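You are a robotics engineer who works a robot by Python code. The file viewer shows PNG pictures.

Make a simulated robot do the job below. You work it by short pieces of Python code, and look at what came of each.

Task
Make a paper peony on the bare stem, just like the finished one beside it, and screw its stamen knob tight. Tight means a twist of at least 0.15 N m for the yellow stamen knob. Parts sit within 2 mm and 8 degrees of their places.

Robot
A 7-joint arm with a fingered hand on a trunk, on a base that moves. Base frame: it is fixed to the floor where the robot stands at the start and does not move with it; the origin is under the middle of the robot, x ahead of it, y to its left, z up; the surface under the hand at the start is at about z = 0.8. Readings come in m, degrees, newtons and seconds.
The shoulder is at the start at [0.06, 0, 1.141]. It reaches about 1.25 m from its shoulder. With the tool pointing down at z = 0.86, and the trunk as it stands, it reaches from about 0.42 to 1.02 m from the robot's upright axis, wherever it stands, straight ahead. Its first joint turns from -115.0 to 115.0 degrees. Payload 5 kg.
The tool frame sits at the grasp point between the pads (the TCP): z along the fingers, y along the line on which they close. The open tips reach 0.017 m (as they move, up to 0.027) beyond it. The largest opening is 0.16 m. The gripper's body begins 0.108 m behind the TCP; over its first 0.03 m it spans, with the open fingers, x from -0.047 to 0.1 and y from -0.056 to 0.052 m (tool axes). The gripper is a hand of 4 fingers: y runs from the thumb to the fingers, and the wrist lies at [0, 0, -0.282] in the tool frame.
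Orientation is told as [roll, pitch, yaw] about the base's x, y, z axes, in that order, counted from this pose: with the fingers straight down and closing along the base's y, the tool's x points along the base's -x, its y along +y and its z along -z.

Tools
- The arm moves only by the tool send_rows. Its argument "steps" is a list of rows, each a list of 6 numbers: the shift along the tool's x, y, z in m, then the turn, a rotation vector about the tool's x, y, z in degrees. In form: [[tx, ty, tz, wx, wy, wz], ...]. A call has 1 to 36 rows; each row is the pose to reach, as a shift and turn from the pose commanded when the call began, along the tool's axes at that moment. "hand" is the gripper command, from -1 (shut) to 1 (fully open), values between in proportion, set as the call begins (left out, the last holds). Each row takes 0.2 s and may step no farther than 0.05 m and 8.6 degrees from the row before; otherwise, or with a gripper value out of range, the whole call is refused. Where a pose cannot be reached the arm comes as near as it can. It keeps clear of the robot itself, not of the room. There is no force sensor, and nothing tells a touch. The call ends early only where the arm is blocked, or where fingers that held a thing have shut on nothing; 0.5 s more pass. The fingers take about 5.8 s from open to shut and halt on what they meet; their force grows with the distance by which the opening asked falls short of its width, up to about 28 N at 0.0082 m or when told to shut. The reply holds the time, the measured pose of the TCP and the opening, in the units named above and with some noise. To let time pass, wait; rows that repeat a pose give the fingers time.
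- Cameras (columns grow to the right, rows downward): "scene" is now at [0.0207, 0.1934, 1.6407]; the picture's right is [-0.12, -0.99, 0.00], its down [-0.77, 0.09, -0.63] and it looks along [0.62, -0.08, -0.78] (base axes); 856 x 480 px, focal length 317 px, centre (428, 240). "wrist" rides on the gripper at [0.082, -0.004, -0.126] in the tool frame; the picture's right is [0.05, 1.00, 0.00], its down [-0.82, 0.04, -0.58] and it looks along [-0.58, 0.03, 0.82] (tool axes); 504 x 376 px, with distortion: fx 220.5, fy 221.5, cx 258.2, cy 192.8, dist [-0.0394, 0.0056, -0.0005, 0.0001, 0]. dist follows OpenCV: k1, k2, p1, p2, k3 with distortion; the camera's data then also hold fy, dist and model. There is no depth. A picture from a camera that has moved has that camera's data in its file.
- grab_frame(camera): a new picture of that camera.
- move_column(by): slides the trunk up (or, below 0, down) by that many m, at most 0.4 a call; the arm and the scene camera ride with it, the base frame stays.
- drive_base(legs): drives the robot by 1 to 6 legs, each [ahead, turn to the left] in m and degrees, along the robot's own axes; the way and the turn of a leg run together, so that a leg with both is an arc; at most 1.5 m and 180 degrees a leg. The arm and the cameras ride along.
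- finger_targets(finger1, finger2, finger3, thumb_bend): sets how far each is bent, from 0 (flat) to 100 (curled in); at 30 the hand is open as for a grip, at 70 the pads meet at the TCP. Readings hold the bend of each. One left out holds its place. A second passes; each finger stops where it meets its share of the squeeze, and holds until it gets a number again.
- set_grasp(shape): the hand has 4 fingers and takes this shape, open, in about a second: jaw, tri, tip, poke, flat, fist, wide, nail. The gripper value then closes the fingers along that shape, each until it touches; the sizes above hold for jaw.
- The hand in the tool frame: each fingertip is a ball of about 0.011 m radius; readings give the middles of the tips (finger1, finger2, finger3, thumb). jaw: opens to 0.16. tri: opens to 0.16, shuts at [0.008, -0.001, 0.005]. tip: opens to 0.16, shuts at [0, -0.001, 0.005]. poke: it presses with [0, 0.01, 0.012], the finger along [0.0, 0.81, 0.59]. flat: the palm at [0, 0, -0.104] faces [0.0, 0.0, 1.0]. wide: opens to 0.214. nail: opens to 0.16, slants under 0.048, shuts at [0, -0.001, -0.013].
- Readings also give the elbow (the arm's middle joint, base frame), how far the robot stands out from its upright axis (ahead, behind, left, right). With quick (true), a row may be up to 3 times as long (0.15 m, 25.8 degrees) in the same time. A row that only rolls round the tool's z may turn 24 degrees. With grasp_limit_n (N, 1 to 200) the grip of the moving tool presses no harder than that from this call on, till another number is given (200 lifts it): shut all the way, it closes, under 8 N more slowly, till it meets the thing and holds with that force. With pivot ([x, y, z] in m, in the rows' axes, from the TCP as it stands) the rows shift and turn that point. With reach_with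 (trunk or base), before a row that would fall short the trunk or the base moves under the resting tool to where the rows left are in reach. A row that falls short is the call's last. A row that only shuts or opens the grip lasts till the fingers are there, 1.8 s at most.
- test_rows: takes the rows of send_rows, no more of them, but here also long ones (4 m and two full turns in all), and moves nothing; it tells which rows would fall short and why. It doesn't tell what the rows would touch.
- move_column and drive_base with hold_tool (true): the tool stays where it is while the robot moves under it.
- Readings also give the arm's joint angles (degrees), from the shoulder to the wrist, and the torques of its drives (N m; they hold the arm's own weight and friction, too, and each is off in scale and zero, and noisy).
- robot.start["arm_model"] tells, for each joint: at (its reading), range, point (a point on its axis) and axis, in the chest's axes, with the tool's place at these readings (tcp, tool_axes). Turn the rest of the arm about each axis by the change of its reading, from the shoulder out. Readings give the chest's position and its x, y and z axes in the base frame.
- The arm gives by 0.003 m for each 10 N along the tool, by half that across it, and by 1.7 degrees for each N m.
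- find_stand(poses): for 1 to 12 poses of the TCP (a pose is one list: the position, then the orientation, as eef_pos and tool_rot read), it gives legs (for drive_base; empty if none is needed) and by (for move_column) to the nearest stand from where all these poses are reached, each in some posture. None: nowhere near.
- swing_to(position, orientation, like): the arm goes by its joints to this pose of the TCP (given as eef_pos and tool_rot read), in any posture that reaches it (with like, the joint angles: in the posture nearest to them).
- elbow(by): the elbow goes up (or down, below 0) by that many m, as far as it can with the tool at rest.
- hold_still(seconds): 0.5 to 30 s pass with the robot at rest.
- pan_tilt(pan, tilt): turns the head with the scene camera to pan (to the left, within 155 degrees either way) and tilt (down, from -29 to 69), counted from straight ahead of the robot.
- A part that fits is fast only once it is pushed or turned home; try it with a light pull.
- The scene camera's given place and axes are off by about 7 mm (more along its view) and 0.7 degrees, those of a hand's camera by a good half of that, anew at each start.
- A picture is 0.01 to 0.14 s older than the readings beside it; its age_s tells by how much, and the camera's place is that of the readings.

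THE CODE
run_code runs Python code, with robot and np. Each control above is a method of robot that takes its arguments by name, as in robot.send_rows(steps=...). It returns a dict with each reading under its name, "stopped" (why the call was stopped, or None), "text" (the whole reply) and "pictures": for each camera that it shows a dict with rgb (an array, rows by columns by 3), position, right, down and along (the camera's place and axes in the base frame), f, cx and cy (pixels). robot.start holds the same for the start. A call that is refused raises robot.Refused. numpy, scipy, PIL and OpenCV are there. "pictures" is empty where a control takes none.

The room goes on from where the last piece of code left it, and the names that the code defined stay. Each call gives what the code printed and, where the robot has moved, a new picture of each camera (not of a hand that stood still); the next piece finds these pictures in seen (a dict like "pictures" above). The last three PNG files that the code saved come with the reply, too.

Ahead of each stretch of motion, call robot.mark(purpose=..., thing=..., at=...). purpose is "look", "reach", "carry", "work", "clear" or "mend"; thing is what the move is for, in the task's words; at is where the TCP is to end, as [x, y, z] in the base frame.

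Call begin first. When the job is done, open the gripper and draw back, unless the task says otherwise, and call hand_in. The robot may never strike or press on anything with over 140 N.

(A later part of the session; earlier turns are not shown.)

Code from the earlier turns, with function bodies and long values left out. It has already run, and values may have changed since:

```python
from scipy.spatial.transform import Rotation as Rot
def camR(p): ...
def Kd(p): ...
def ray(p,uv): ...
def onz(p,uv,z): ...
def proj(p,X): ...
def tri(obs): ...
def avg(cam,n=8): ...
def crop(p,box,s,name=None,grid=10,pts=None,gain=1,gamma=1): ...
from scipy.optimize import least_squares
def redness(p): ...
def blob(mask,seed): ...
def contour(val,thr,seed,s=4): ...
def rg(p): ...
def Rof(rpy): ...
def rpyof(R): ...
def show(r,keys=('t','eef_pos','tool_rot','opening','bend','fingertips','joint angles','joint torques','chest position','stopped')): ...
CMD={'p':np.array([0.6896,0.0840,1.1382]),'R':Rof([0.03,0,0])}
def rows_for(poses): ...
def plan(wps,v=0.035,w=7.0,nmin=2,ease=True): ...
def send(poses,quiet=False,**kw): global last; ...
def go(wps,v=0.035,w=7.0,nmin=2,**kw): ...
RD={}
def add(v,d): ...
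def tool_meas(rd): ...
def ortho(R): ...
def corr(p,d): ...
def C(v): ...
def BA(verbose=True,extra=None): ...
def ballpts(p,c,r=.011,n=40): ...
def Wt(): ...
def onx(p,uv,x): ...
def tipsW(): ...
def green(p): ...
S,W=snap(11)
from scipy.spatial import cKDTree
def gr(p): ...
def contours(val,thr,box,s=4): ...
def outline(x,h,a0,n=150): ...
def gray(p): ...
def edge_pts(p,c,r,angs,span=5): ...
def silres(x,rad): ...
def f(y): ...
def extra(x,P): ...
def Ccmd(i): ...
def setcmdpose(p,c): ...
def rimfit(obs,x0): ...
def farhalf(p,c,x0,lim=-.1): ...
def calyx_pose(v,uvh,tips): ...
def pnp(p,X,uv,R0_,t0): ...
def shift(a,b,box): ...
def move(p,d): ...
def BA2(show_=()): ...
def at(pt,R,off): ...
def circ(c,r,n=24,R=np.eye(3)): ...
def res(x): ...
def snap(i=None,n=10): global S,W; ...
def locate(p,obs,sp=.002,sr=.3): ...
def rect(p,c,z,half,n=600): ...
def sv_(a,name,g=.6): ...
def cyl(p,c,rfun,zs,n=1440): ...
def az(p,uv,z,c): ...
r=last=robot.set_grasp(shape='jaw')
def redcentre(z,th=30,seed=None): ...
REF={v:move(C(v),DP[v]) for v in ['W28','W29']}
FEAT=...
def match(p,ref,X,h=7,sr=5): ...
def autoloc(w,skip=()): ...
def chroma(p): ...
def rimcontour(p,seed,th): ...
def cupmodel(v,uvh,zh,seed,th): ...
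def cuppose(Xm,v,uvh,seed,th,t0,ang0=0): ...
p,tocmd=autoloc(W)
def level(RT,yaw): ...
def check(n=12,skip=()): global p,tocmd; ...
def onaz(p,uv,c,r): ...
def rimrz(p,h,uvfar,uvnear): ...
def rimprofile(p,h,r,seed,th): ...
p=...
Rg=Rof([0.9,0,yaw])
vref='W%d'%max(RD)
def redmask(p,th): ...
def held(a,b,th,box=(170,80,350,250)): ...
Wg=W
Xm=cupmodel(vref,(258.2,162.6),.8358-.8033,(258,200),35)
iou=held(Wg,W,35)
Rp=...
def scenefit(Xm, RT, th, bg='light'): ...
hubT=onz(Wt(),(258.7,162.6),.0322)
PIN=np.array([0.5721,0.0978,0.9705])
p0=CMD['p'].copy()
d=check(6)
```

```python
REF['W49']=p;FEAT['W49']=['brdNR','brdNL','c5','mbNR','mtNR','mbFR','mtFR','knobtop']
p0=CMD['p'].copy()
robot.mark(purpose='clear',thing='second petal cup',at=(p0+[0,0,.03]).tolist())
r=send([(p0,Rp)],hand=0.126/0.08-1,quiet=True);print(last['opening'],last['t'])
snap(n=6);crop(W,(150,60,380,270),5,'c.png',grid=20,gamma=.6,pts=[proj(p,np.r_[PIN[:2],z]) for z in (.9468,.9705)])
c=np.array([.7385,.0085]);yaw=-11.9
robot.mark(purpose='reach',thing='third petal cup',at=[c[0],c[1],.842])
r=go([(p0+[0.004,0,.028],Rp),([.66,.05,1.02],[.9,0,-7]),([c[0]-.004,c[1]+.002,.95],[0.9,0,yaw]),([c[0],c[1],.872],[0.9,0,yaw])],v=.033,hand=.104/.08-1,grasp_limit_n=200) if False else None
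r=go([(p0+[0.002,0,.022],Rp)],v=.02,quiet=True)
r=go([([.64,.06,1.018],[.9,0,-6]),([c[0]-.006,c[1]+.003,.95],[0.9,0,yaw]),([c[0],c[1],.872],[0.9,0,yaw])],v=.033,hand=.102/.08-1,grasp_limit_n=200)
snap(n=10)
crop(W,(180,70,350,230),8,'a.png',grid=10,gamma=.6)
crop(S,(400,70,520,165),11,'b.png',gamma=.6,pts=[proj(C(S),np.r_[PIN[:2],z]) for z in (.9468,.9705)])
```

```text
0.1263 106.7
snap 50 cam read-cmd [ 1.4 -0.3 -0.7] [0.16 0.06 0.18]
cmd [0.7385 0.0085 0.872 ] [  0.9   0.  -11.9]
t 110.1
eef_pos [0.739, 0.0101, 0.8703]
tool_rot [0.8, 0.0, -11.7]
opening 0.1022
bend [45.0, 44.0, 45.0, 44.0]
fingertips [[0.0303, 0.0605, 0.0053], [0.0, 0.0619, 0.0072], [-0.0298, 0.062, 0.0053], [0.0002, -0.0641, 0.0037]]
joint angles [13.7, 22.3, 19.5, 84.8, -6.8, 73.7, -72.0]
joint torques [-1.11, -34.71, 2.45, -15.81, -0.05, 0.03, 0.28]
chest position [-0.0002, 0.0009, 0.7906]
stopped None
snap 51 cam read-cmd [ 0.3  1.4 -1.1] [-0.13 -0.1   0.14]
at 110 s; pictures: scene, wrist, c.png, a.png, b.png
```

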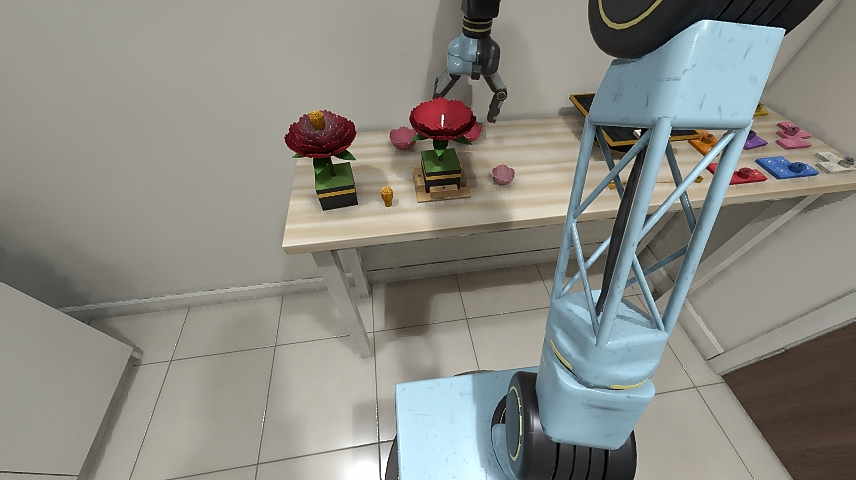

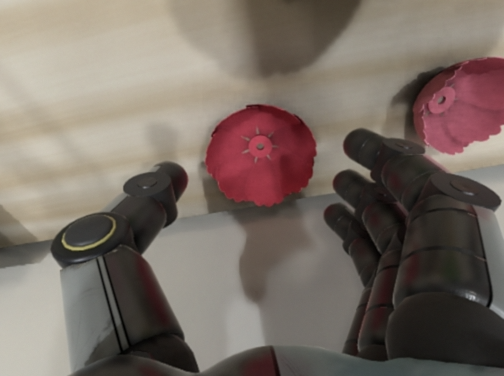

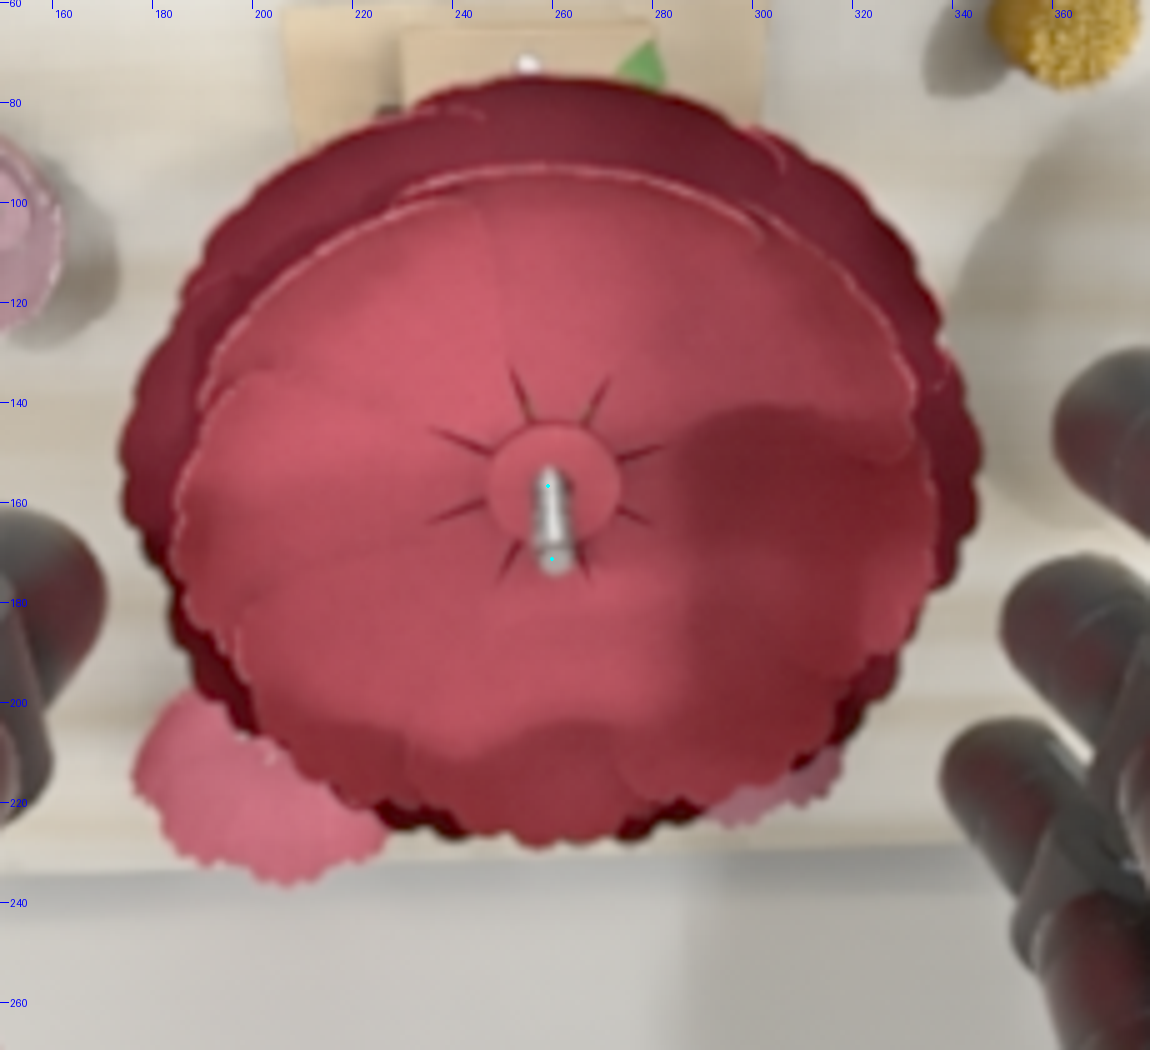

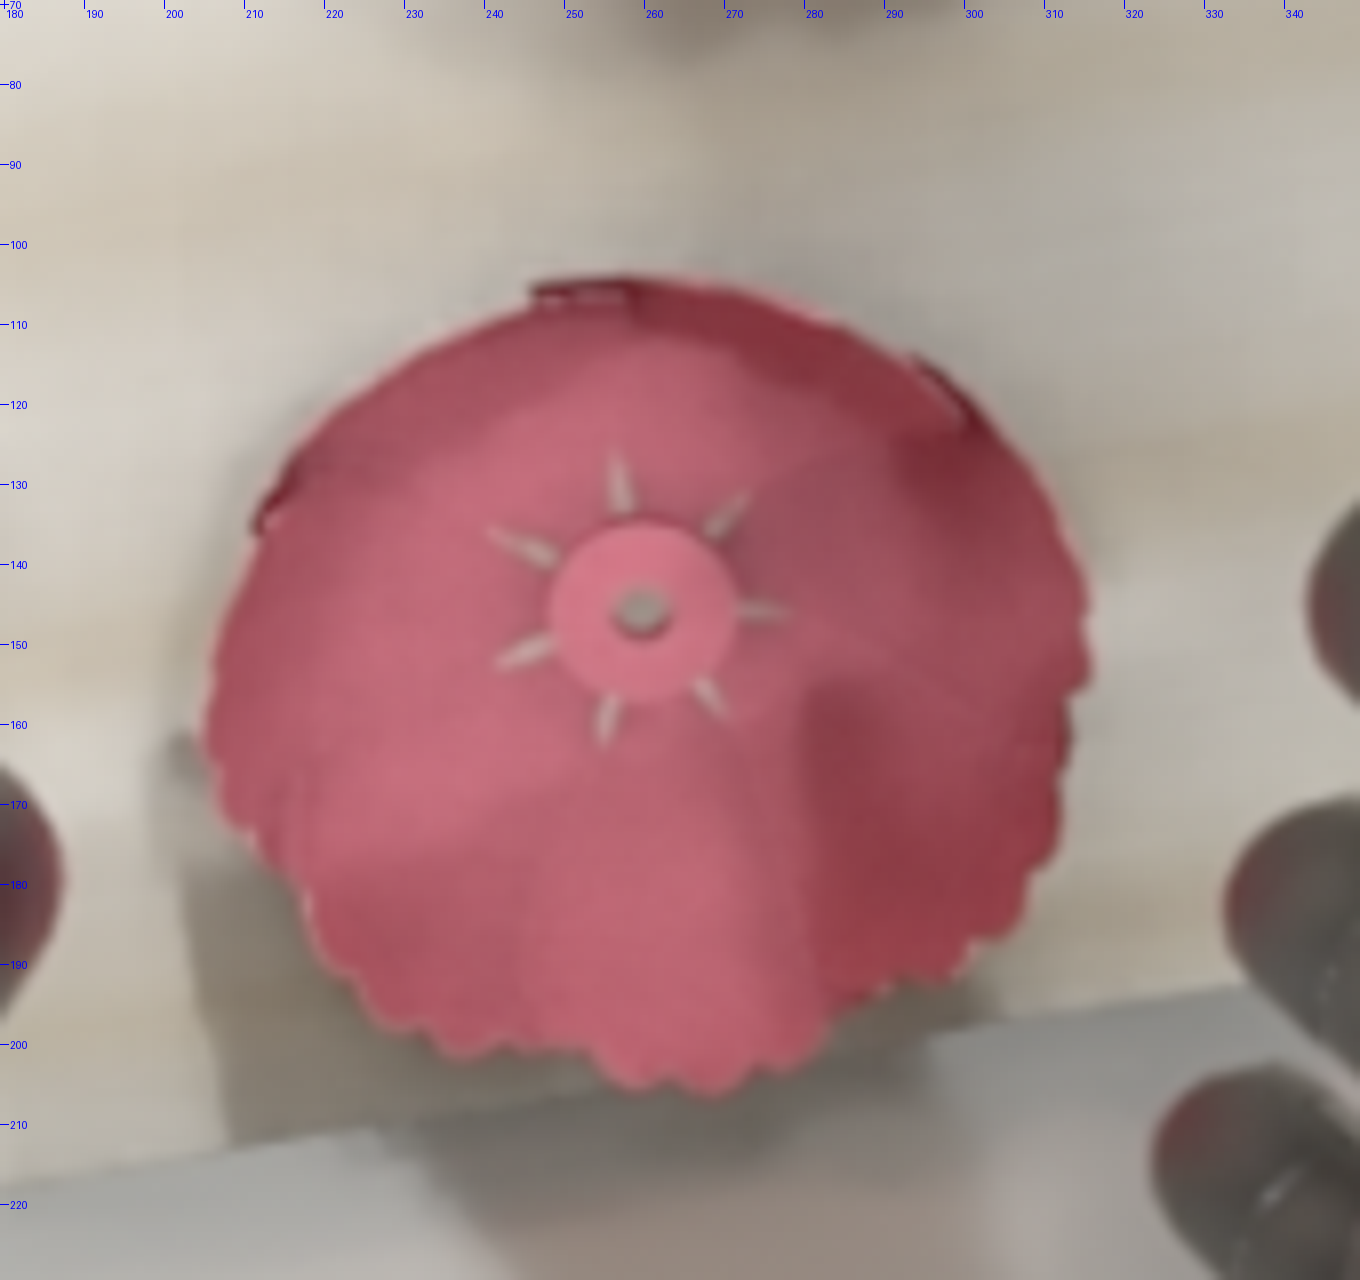

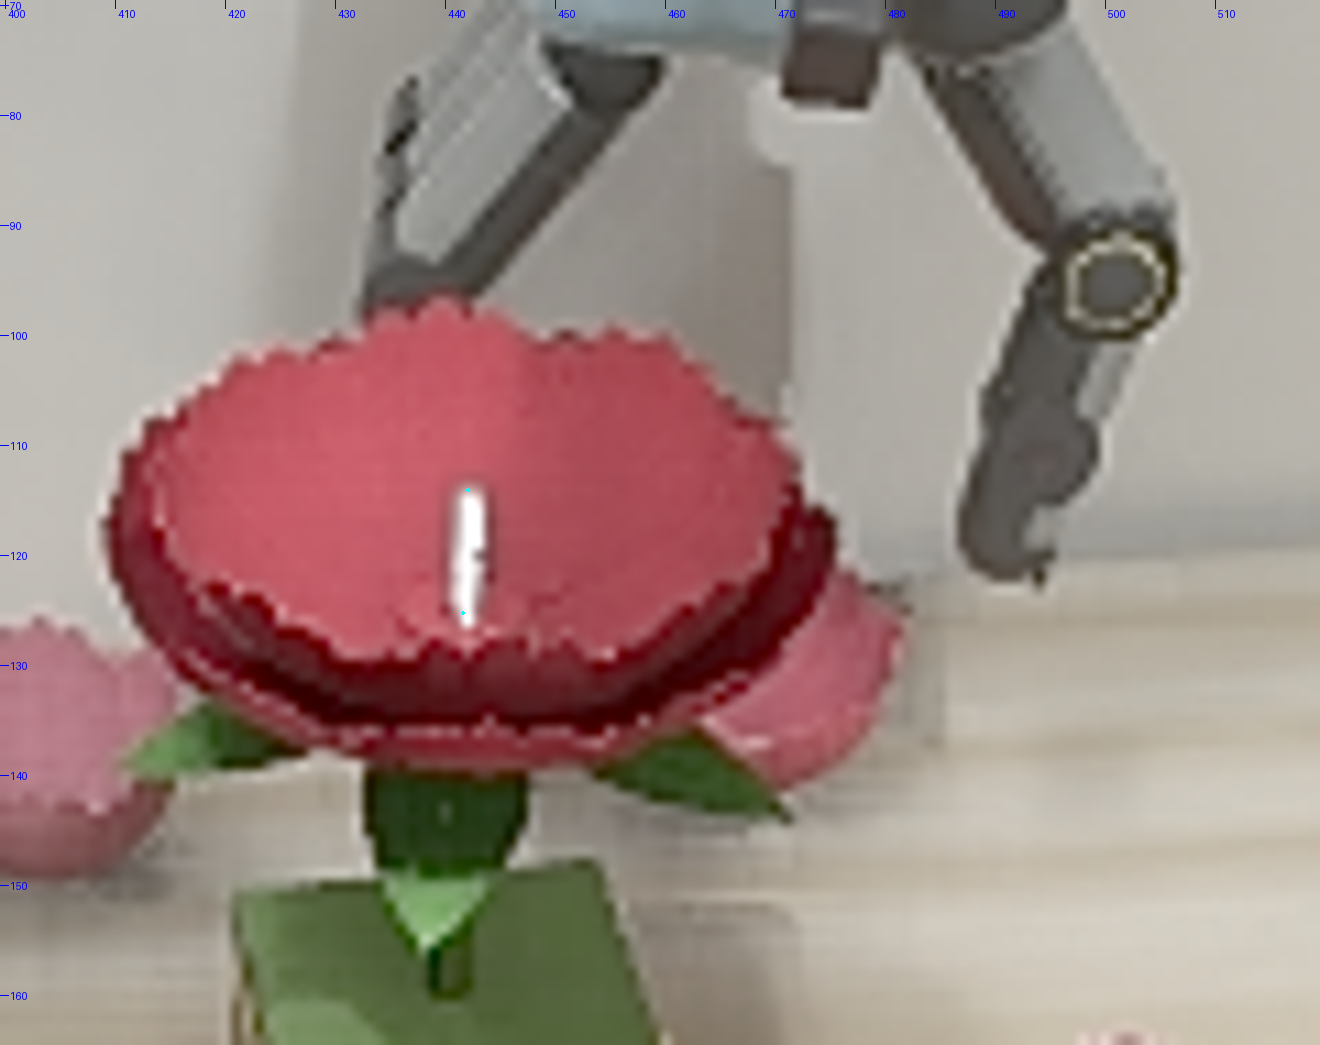

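```python
p=C(W);sag=.0012;h=onz(p,(259.8,146.2),.8033+sag);print(h)
rz=rimrz(p,h,(268.5,206.5),(272,105.3));print('tips',rz)
Rg=CMD['R'];g=np.array([h[0],h[1],h[2]+rz[0]-.0035+.005]);print(g)
assert abs(rz[0]-.0355)<.003
r=go([(g,Rg)],v=.012,hand=0.097/0.08-1)
snap(n=8);vref='W%d'%max(RD)
crop(W,(160,80,370,260),5,'a.png',grid=10,gamma=.6,pts=[proj(C(W),h)])
rc=redcentre(h[2]+rz[0]-.002,40);print(rc)
if np.linalg.norm(rc[:2]-g[:2])<.004:
    r=send([(g,Rg)]*4,hand=-1,grasp_limit_n=4)
    snap(n=8)
    crop(W,(160,80,370,260),5,'b.png',grid=10,gamma=.6)
```

```text
[0.7397 0.0091 0.8045]
tips [0.0332 0.0456]
[0.7397 0.0091 0.8392]
cmd [0.7397 0.0091 0.8392] [  0.9   0.  -11.9]
t 111.5
eef_pos [0.7403, 0.0079, 0.8377]
tool_rot [0.8, 0.0, -11.7]
opening 0.0963
bend [46.0, 46.0, 46.0, 46.0]
fingertips [[0.03, 0.059, 0.0059], [0.0003, 0.0593, 0.0062], [-0.0293, 0.0597, 0.006], [0.0007, -0.0615, 0.0044]]
joint angles [13.7, 23.4, 19.2, 87.5, -7.2, 70.1, -71.8]
joint torques [-1.63, -34.87, 2.4, -15.31, -0.15, 0.05, 0.35]
chest position [-0.0002, 0.0009, 0.7906]
stopped None
snap 52 cam read-cmd [ 1.  -1.4 -0.1] [-0.09 -0.15  0.08]
[0.7388 0.0108 0.0446]
cmd [0.7397 0.0091 0.8392] [  0.9   0.  -11.9]
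t 113.8
eef_pos [0.7405, 0.008, 0.8372]
tool_rot [0.8, 0.0, -11.7]
opening 0.081
bend [53.0, 49.0, 54.0, 48.0]
fingertips [[0.0307, 0.043, 0.0073], [0.0003, 0.0532, 0.006], [-0.0296, 0.042, 0.0067], [0.0002, -0.0581, 0.0039]]
joint angles [13.7, 23.4, 19.2, 87.5, -7.2, 70.1, -71.8]
joint torques [-1.13, -35.17, 2.72, -16.12, -0.1, 0.15, 0.33]
chest position [-0.0001, 0.0009, 0.7906]
stopped None
snap 53 cam read-cmd [ 1.2 -1.4 -0.6] [-0.09 -0.17  0.08]
at 114 s; pictures: scene, wrist, a.png, b.png
```

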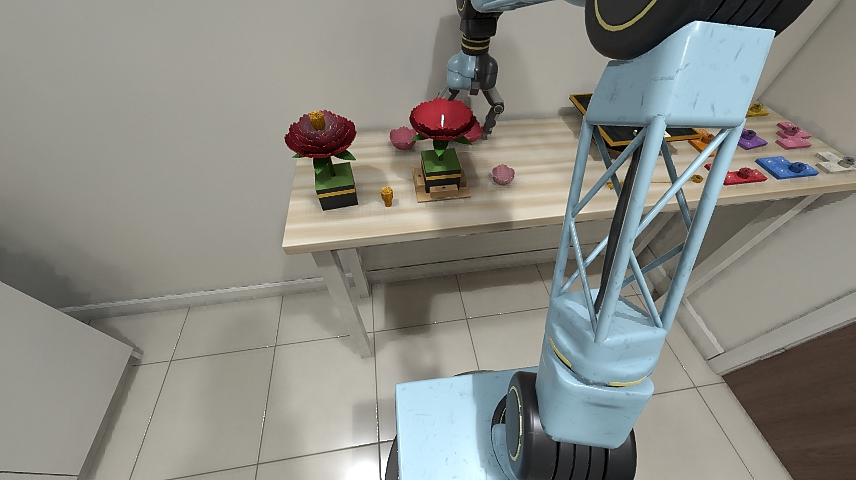

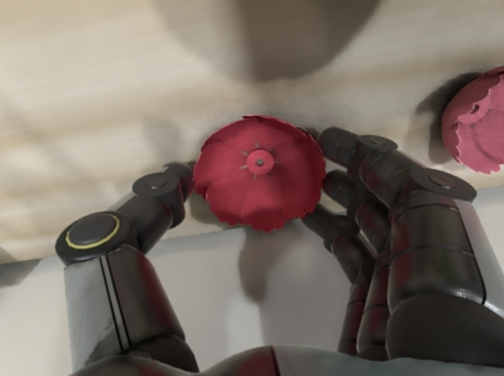

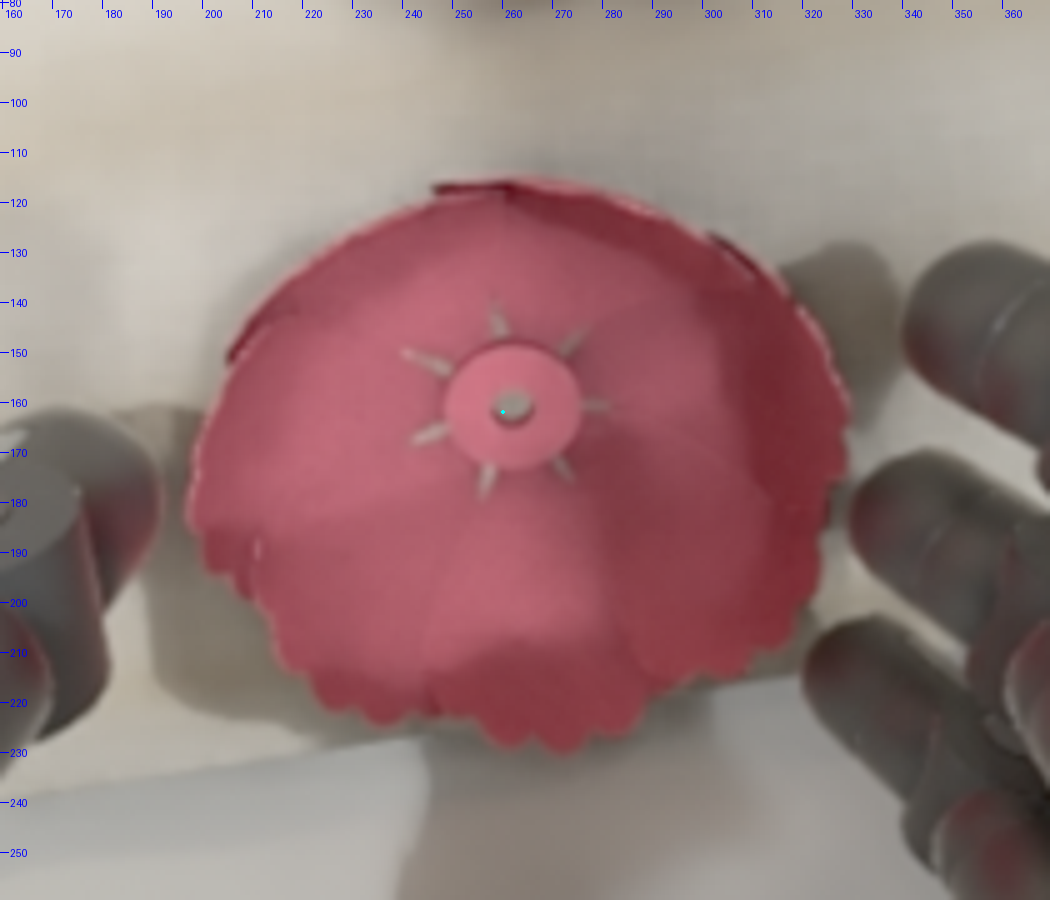

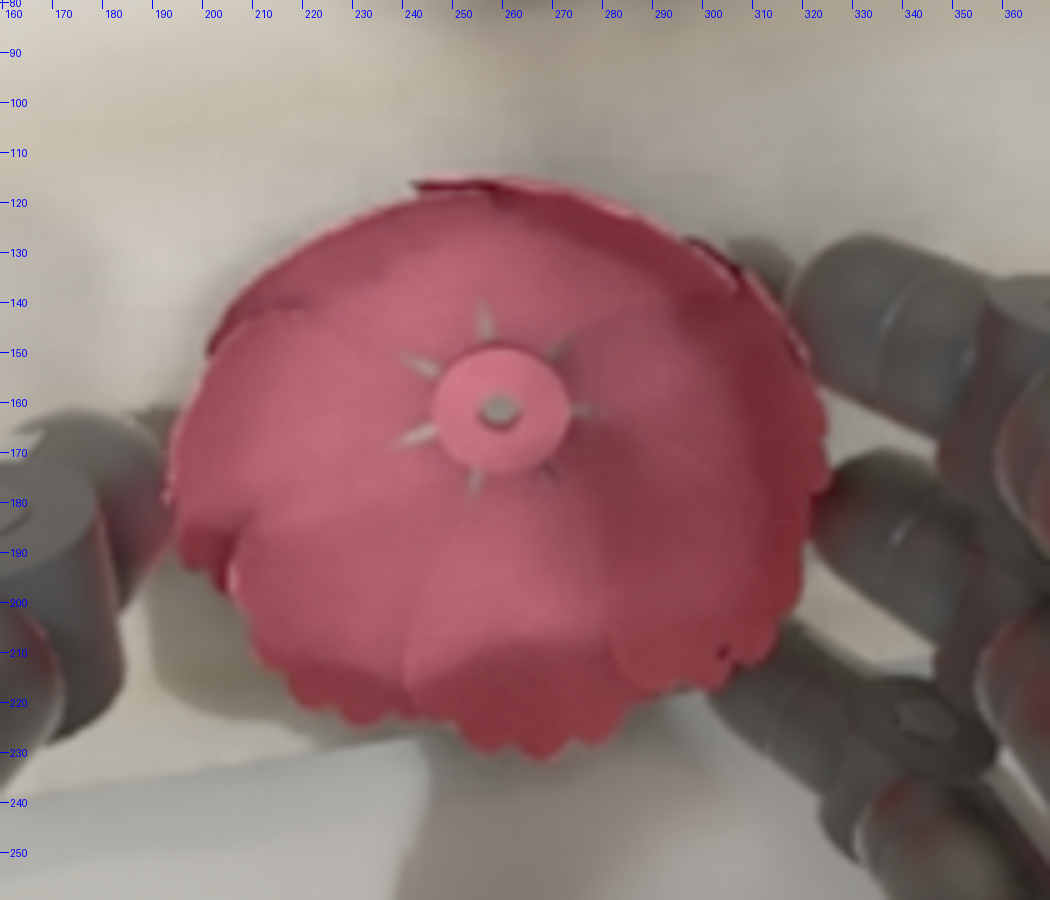

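```python
Wg=W;p0=CMD['p'].copy()
Xm=cupmodel(vref,(262.1,160.9),.8381-.8033,(258,200),35)
robot.mark(purpose='carry',thing='third petal cup',at=[.572,.098,.996])
r=send([(p0+[0,0,d],Rg) for d in (.001,.004,.01,.018,.026)],quiet=True)
snap(n=6);iou=held(Wg,W,35);print(iou,last['fingertips'])
sh=shift(Wg,W,(243,145,276,178));print(sh)
hubT,RT=cuppose(Xm,'W%d'%max(RD),np.array([259.7,161.9])+sh,(258,200),35,.034)
crop(W,(160,80,370,260),5,'c.png',grid=10,gamma=.6,pts=proj(Wt(),np.vstack([Xm[::5]@RT.T+hubT,hubT])))
if iou>.9:
    # the model was taken with the hand leaned 0.9 deg
    Rp=level(RT@Rot.from_euler('x',0.45,degrees=True).as_matrix(),-26.3)
    r=go([([.738,.009,.95],Rg),([.71,.02,1.02],[.9,0,-16]),at(PIN+[0.025,-0.012,.03],Rp,hubT),at(PIN+[0,0,.016],Rp,hubT)],v=.03)
    d=check()
```

```text
model: hub [0.0009 0.001  0.0348] rim [0.0311 0.0449]
snap 54 cam read-cmd [-0.3 -2.   0.4] [-0.07 -0.17  0.21]
0.9898869720404521 [[0.0307, 0.043, 0.0073], [0.0003, 0.0532, 0.006], [-0.0296, 0.042, 0.0067], [0.0002, -0.0581, 0.0039]]
[ 0.5519 -0.6638]
pose: hub [ 0.0008 -0.0007  0.0342] rot [-2.7907 -0.4005  0.5501] med px 0.2
cmd [0.5739 0.0992 1.0206] [ -2.3388   0.4095 -26.3084]
t 118.5
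eef_pos [0.5738, 0.1001, 1.0182]
tool_rot [-2.2, 0.2, -26.3]
opening 0.0809
bend [54.0, 49.0, 54.0, 48.0]
fingertips [[0.0307, 0.043, 0.0073], [0.0003, 0.0532, 0.006], [-0.0296, 0.042, 0.0067], [0.0002, -0.0581, 0.0039]]
joint angles [7.6, 3.1, 20.4, 90.9, -2.8, 87.8, -50.8]
joint torques [-1.18, -20.57, 0.18, -16.82, -0.21, 0.25, 0.35]
chest position [-0.0002, 0.0009, 0.7906]
stopped None
snap 55 cam read-cmd [ 0.7 -1.1 -1.9] [-0.04 -0.16  0.16]
autoloc ['mbFR', 'brdNL', 'mbFR', 'brdNL', 'brdNL', 'c5', 'mbFR'] [ 0.82 -0.12 -1.71] [-0.   -0.08 -0.01] rms px 0.3
pin-hub [ -1.06   0.15 -14.39]
at 118 s; pictures: scene, wrist, c.png, a.png, b.png
```

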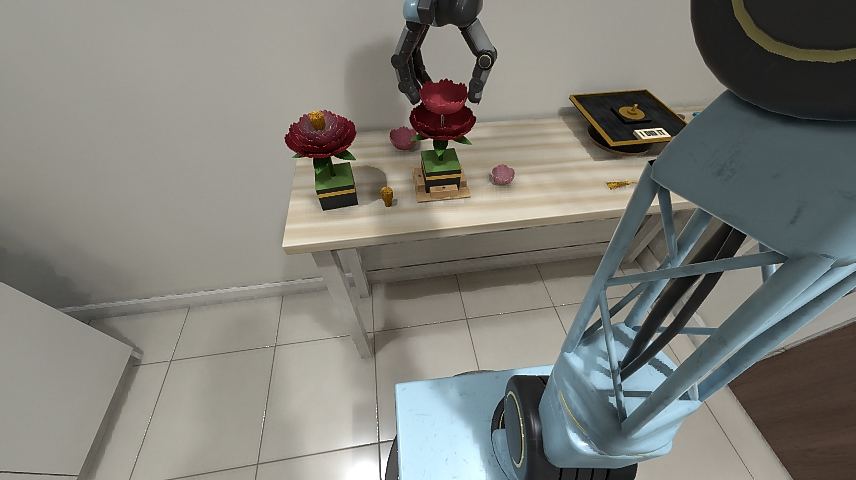

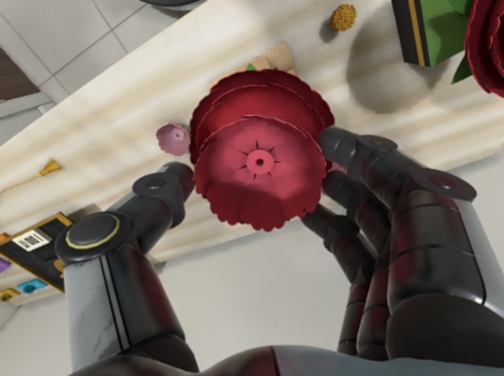

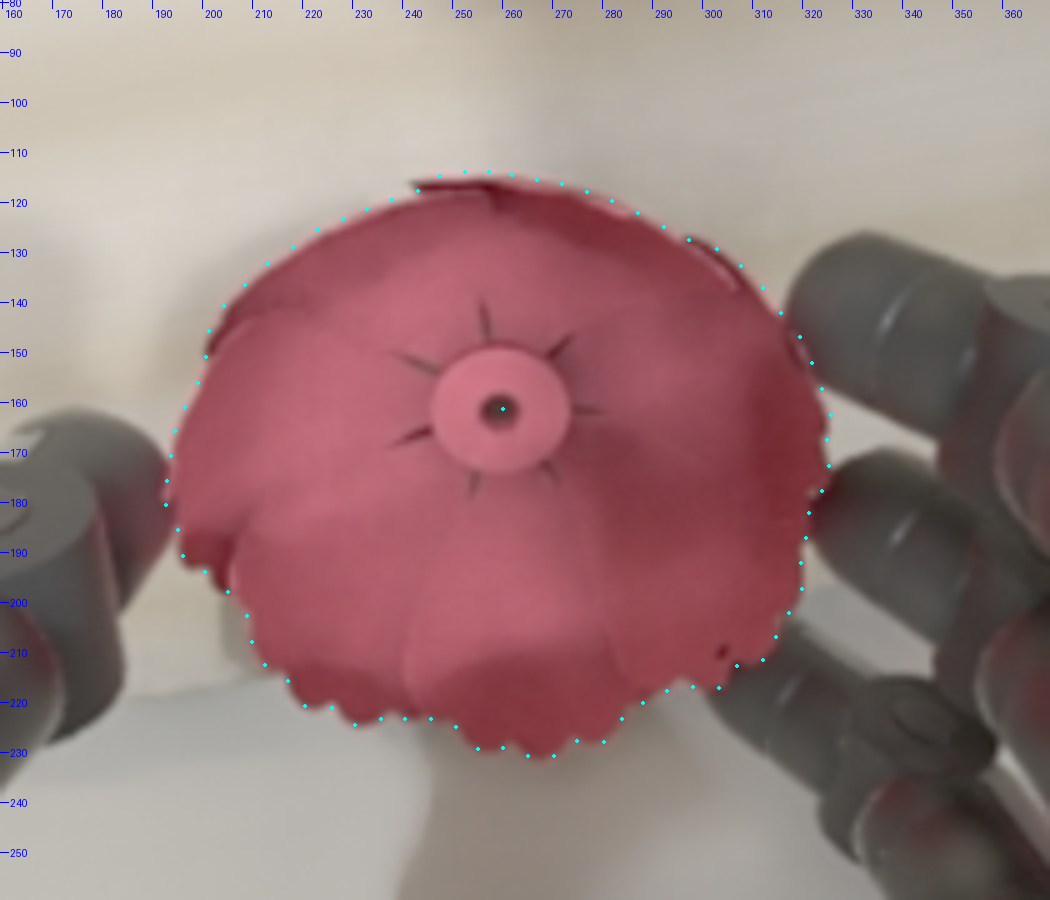

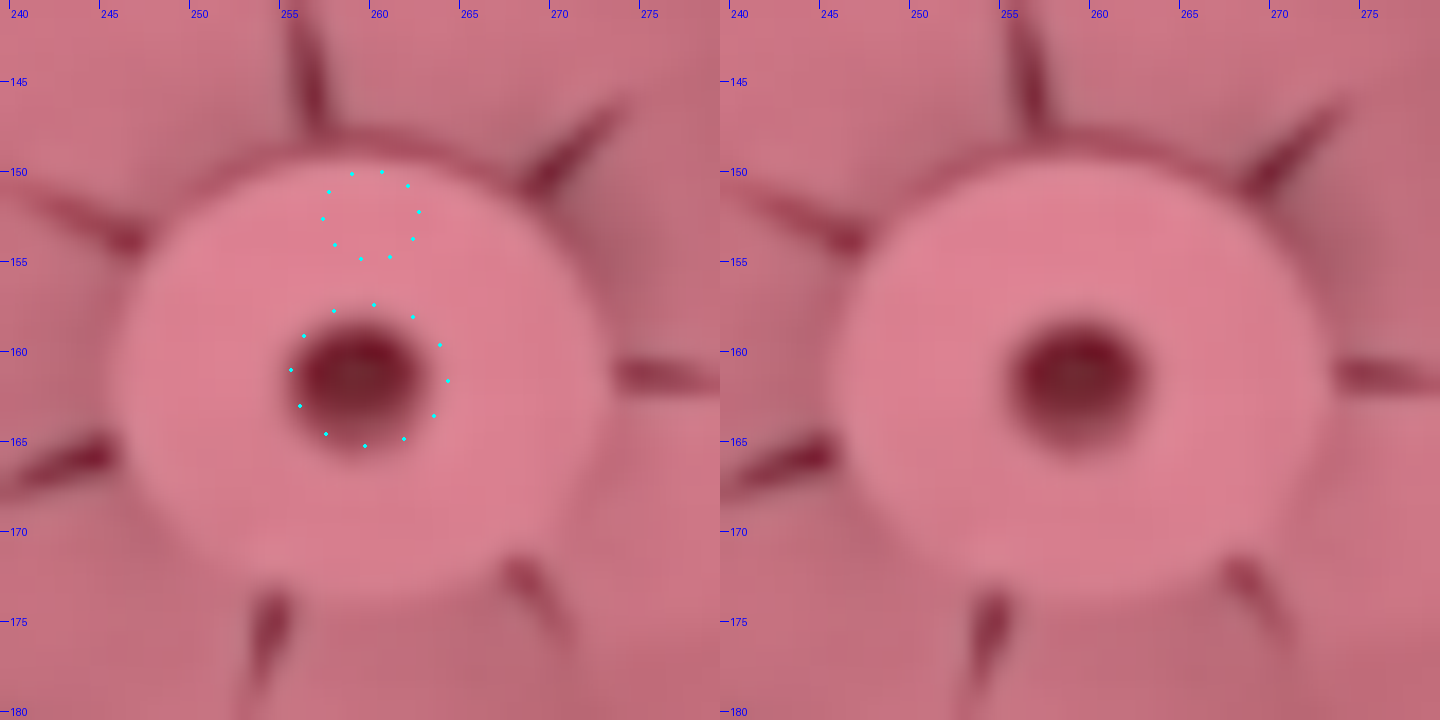

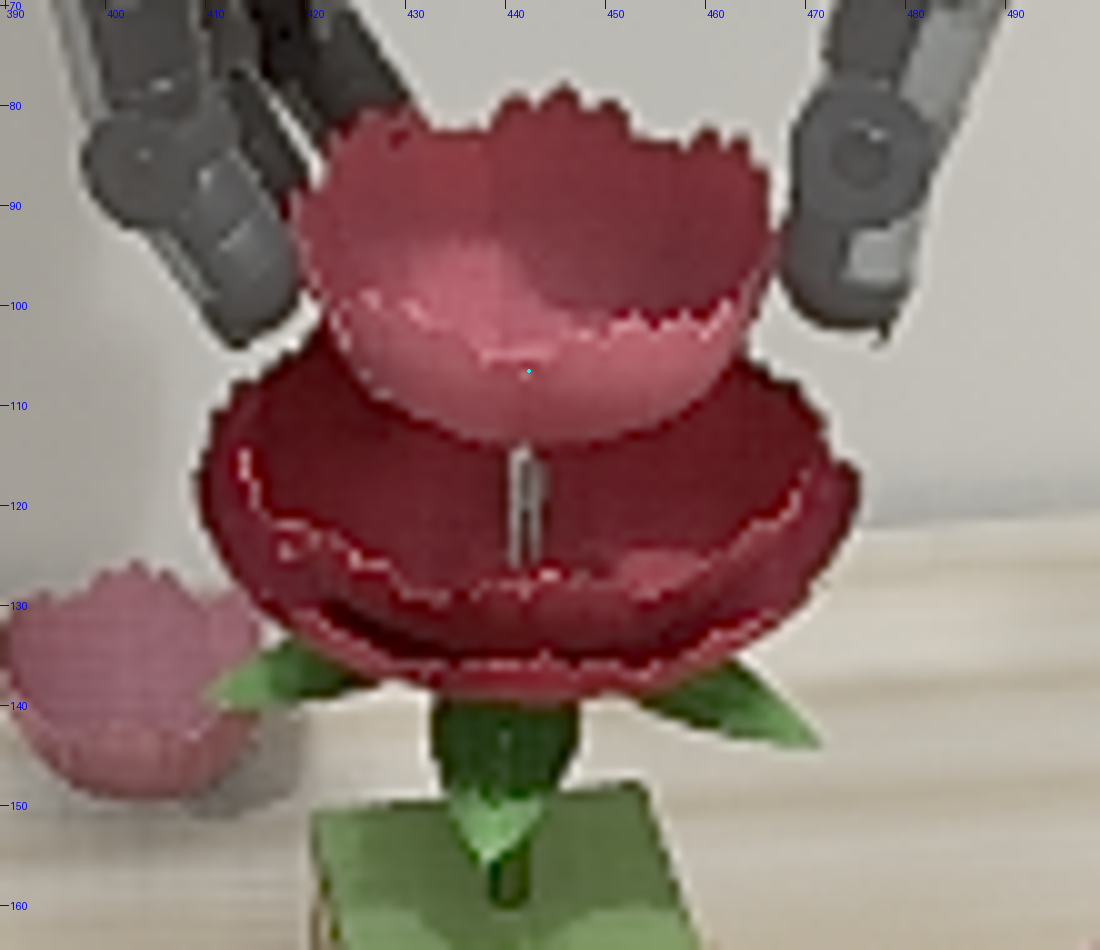

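```python
hubT,RT=cuppose(Xm,'W54',np.array([259.4,162.0]),(258,200),35,.034)
Rp=level(RT@Rot.from_euler('x',0.9,degrees=True).as_matrix(),-26.3);print(rpyof(Rp))
pc=tocmd(PIN)
r=go([at(pc+[0,0,.0052],Rp,hubT)],v=.005,quiet=True);print(last['joint torques'])
d=check()
```

```text
pose: hub [ 0.0002 -0.001   0.0345] rot [-2.2726 -1.0681  0.5033] med px 0.2
[ -1.3681   1.07   -26.3128]
[-1.72, -21.59, 0.78, -16.47, -0.25, 0.1, 0.3]
snap 56 cam read-cmd [ 1.6 -0.9 -1.3] [-0.17  0.09  0.16]
autoloc ['mbFR', 'brdNL', 'mbFR', 'brdNL', 'brdNL', 'mbFR'] [ 0.09 -0.19 -1.26] [-0.05 -0.   -0.19] rms px 0.16
pin-hub [ 1.08  0.41 -5.58]
at 120 s; pictures: scene, wrist, a.png, b.png
```

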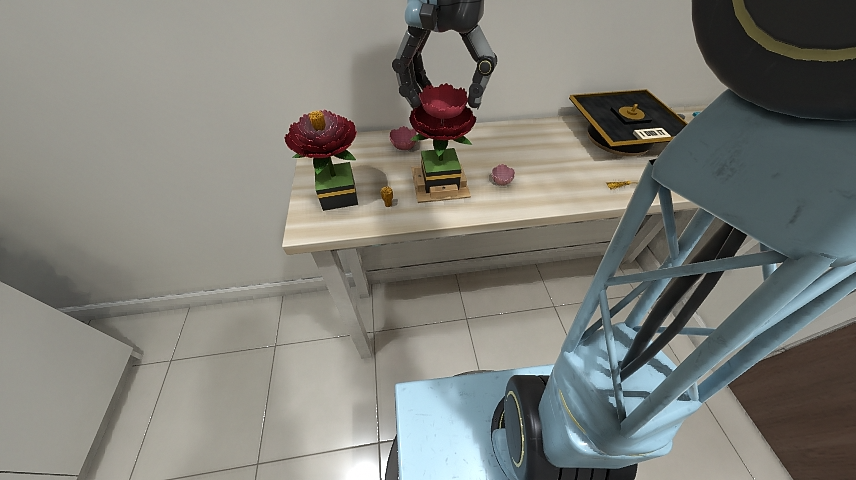

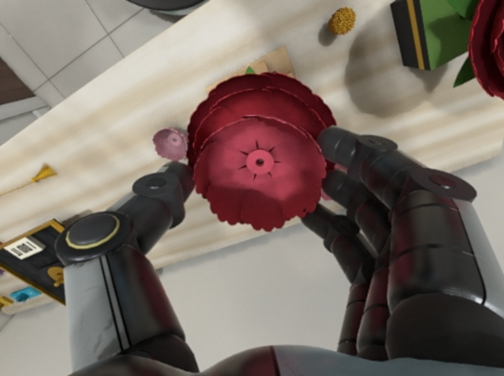

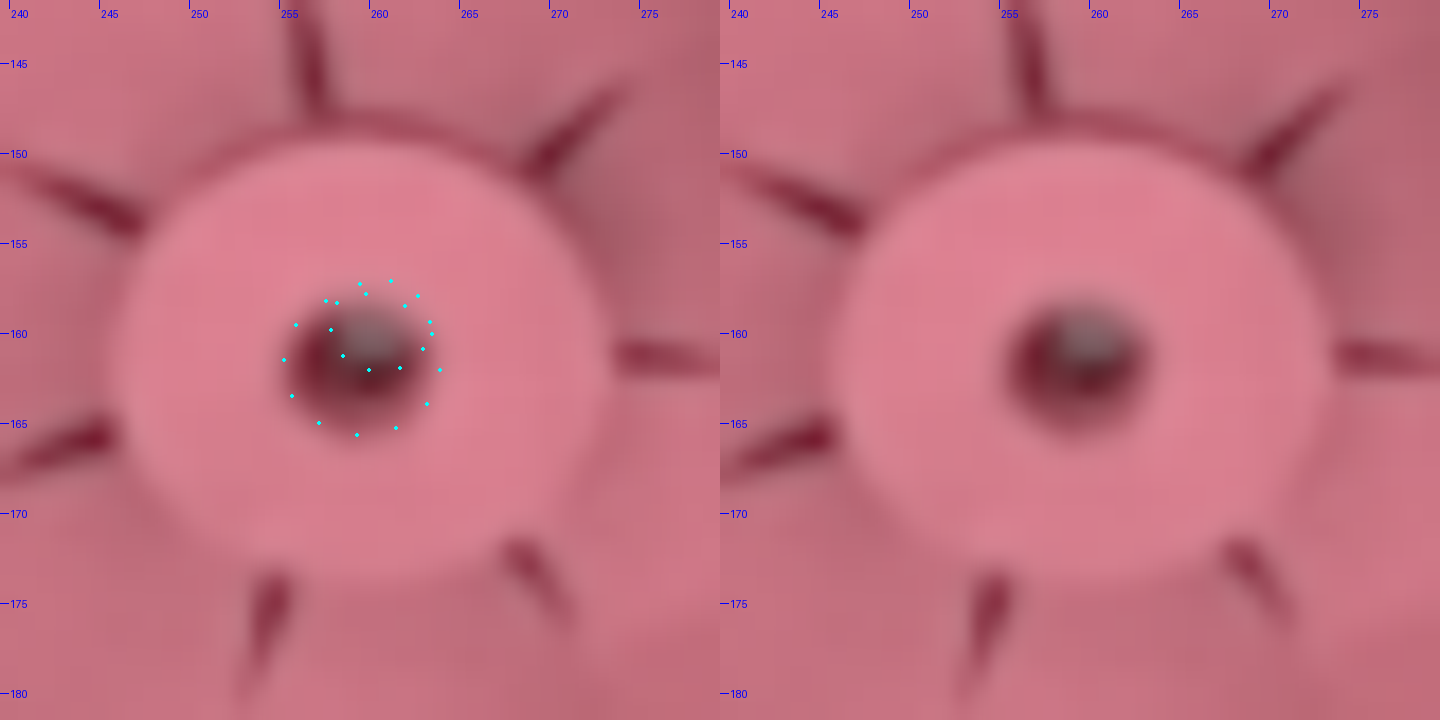

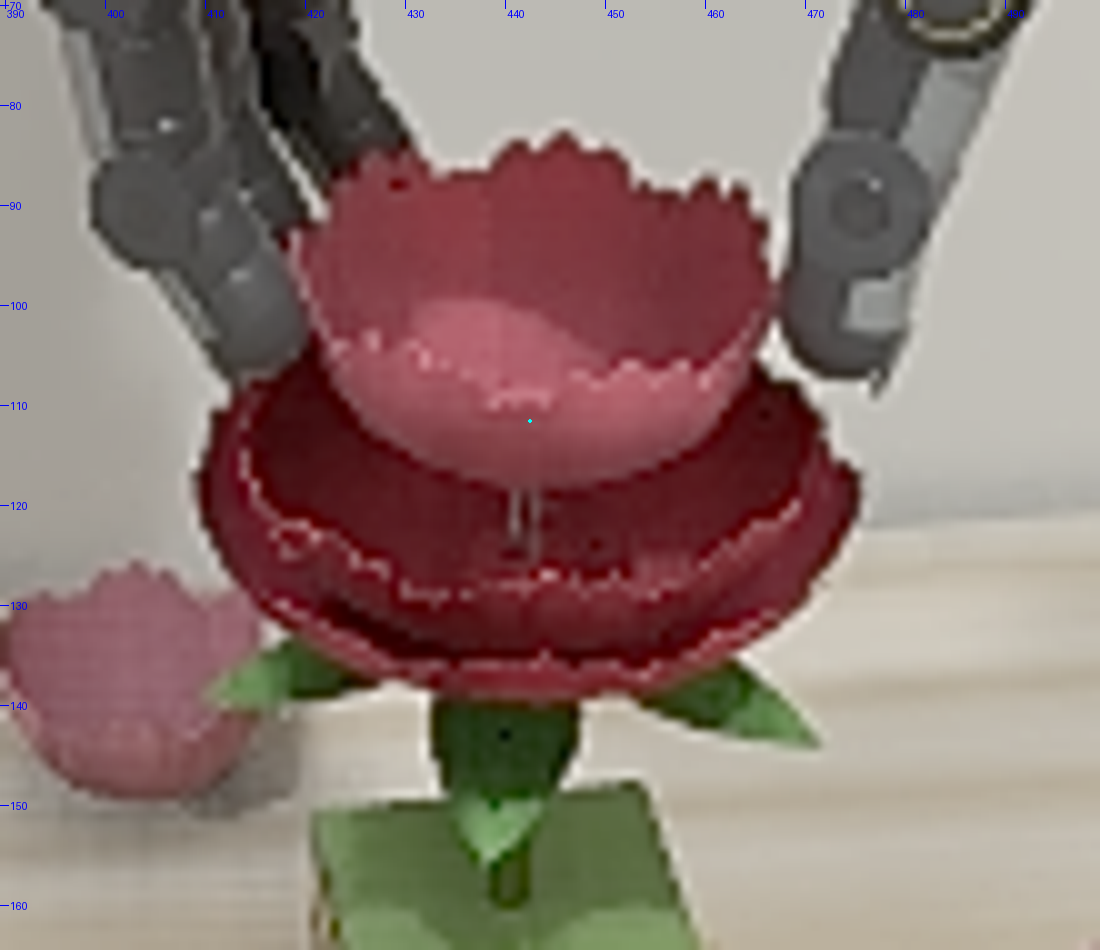

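```python
p0=CMD['p']+[.0006,.0003,0]
r=send([(p0-[0,0,z],Rp) for z in (.0005,.002,.0045,.008,.011,.0128)],quiet=True);print(last['joint torques'])
d=check(6)
```

```text
[-1.69, -21.88, 0.19, -16.29, -0.15, 0.05, 0.32]
snap 57 cam read-cmd [ 1.7  0.7 -1.9] [-0.25  0.11  0.06]
autoloc ['mbFR', 'brdNL', 'mbFR', 'c5', 'brdNL', 'mbFR'] [ 0.32  0.46 -1.72] [-0.02 -0.01  0.  ] rms px 0.3
pin-hub [ 0.11 -0.87  7.69]
at 121 s; pictures: scene, wrist, a.png, b.png
```

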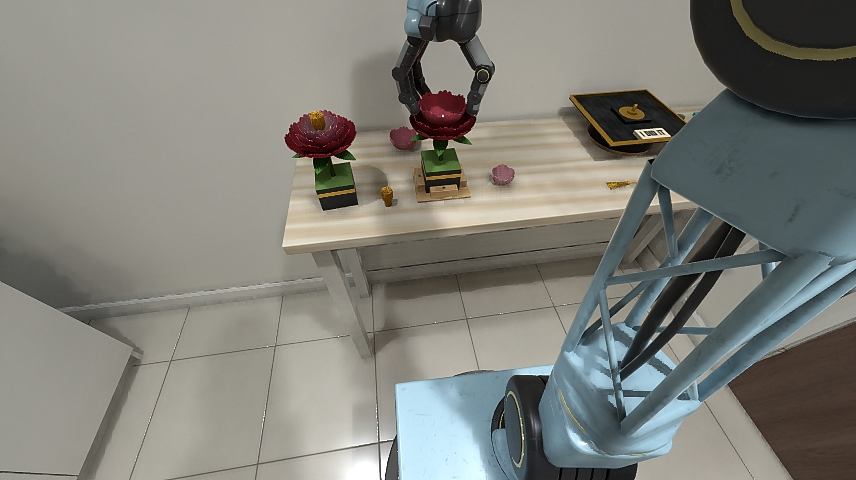

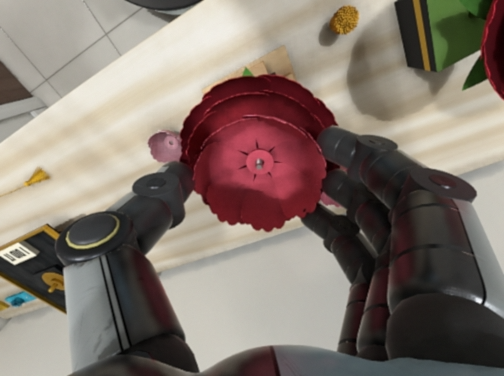

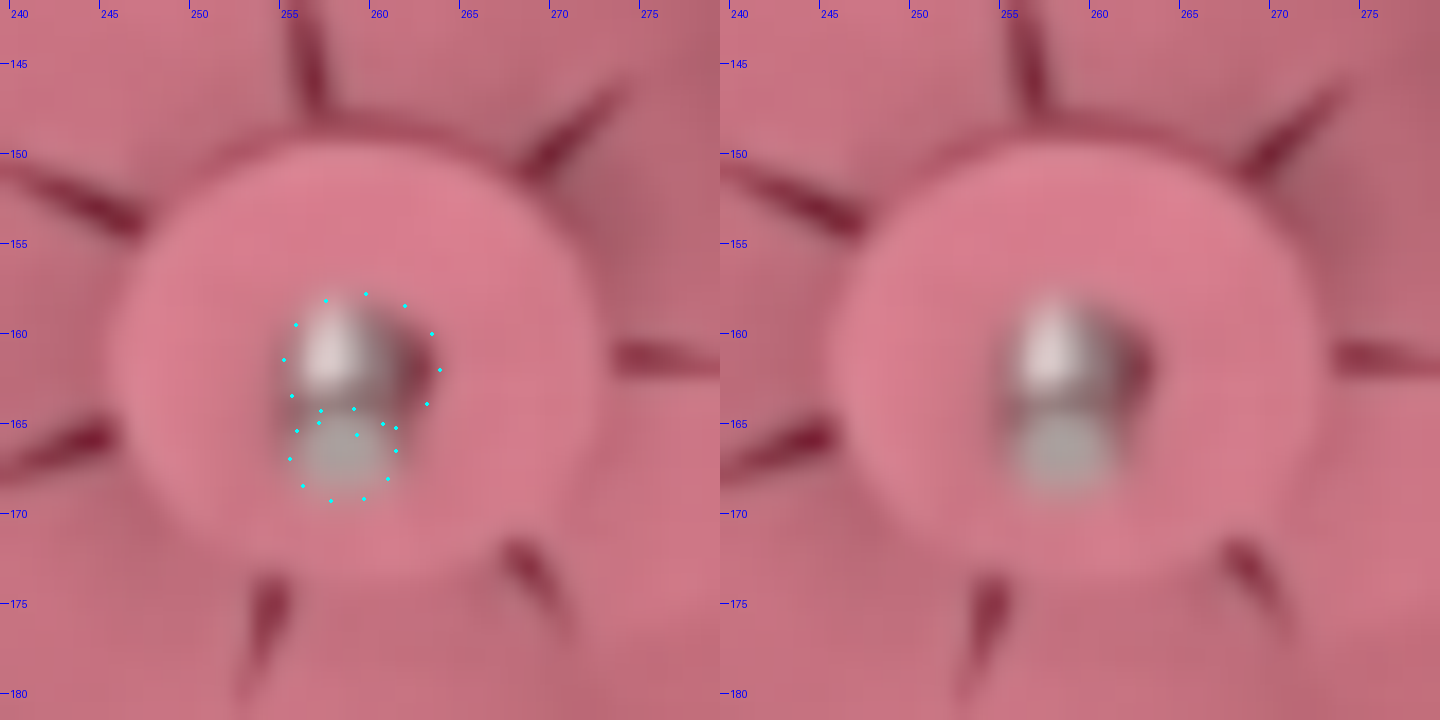

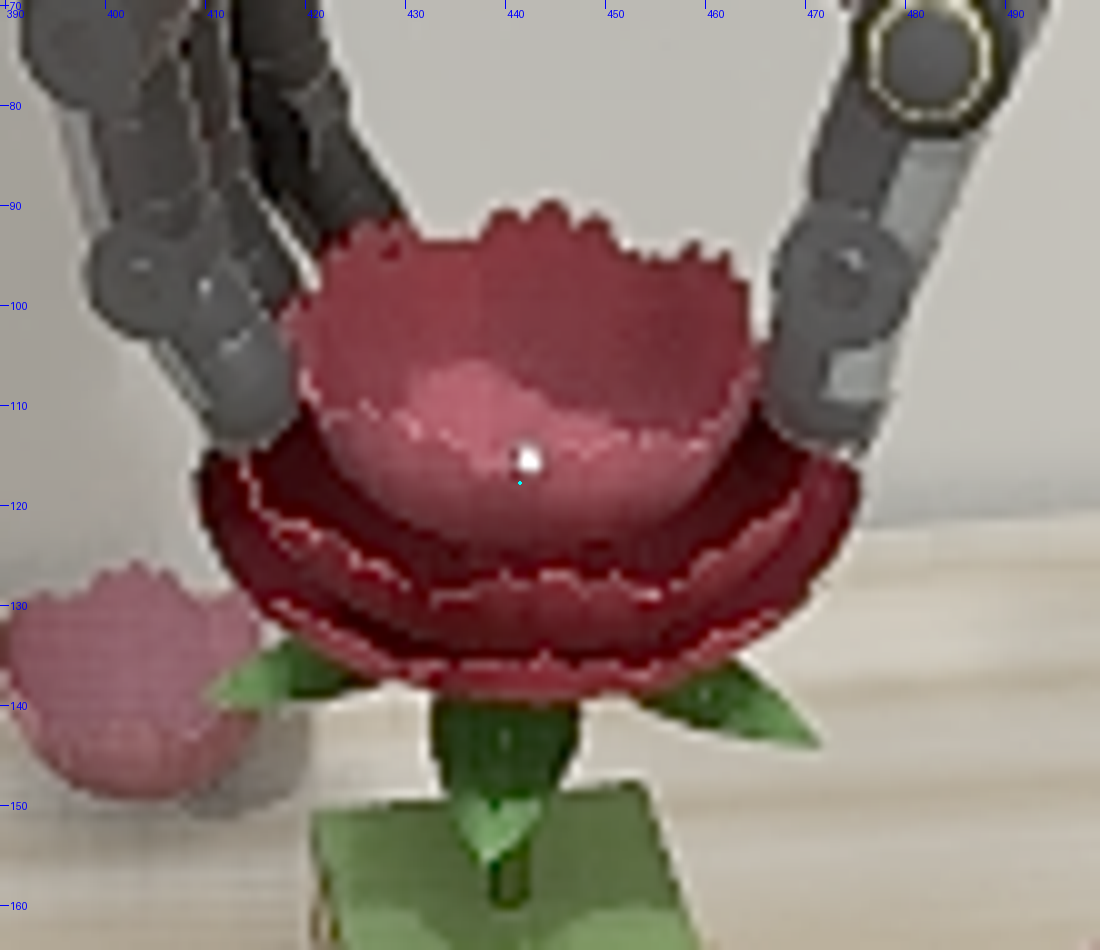

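```python
print(CMD, rpyof(Rp))
```

```text
{'p': array([0.5732, 0.0995, 0.999 ]), 'R': array([[-0.8962,  0.4427, -0.0273],
       [ 0.4432,  0.8963, -0.0131],
       [ 0.0187, -0.0239, -0.9995]])} [ -1.3681   1.07   -26.3128]
at 121 s; pictures: none, as the robot has not moved
```

```python
robot.mark(purpose='clear',thing='third petal cup',at=[0.573,0.099,1.024])
send([(CMD['p'],Rp)],hand=0.104/0.08-1)
snap(n=8)
go([(CMD['p']+[0,0,.025],Rp)])
snap(n=12)
crop(S,(390,70,500,165),10,'b.png',gamma=.6)
crop(W,(170,70,350,250),5,'a.png',gamma=.6)
```

```text
cmd [0.5732 0.0995 0.999 ] [ -1.3681   1.07   -26.3128]
t 122.6
eef_pos [0.5735, 0.1002, 0.9962]
tool_rot [-1.6, 1.0, -26.1]
opening 0.1046
bend [44.0, 44.0, 44.0, 44.0]
fingertips [[0.0301, 0.0621, 0.0079], [0.0002, 0.0626, 0.0062], [-0.0298, 0.0625, 0.007], [0.0, -0.0659, 0.0036]]
joint angles [7.8, 3.2, 20.2, 93.4, -1.7, 85.4, -51.3]
joint torques [-1.73, -21.36, 0.38, -16.57, -0.2, 0.12, 0.35]
chest position [-0.0002, 0.0009, 0.7906]
stopped None
snap 58 cam read-cmd [ 1.7  0.8 -1.8] [-0.23  0.08  0.06]
cmd [0.5732 0.0995 1.024 ] [ -1.3681   1.07   -26.3128]
t 123.5
eef_pos [0.5735, 0.1005, 1.023]
tool_rot [-1.6, 1.0, -26.1]
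opening 0.105
bend [44.0, 44.0, 44.0, 44.0]
fingertips [[0.0301, 0.0621, 0.0079], [0.0002, 0.0626, 0.0062], [-0.0298, 0.0625, 0.007], [0.0, -0.0654, 0.0044]]
joint angles [7.7, 3.1, 20.1, 90.4, -1.7, 88.5, -51.3]
joint torques [-1.83, -21.18, 0.78, -16.3, -0.23, 0.25, 0.4]
chest position [-0.0001, 0.0009, 0.7906]
stopped None
snap 59 cam read-cmd [ 2.2  0.4 -0.5] [-0.17  0.08  0.15]
at 123 s; pictures: scene, wrist, b.png, a.png
```

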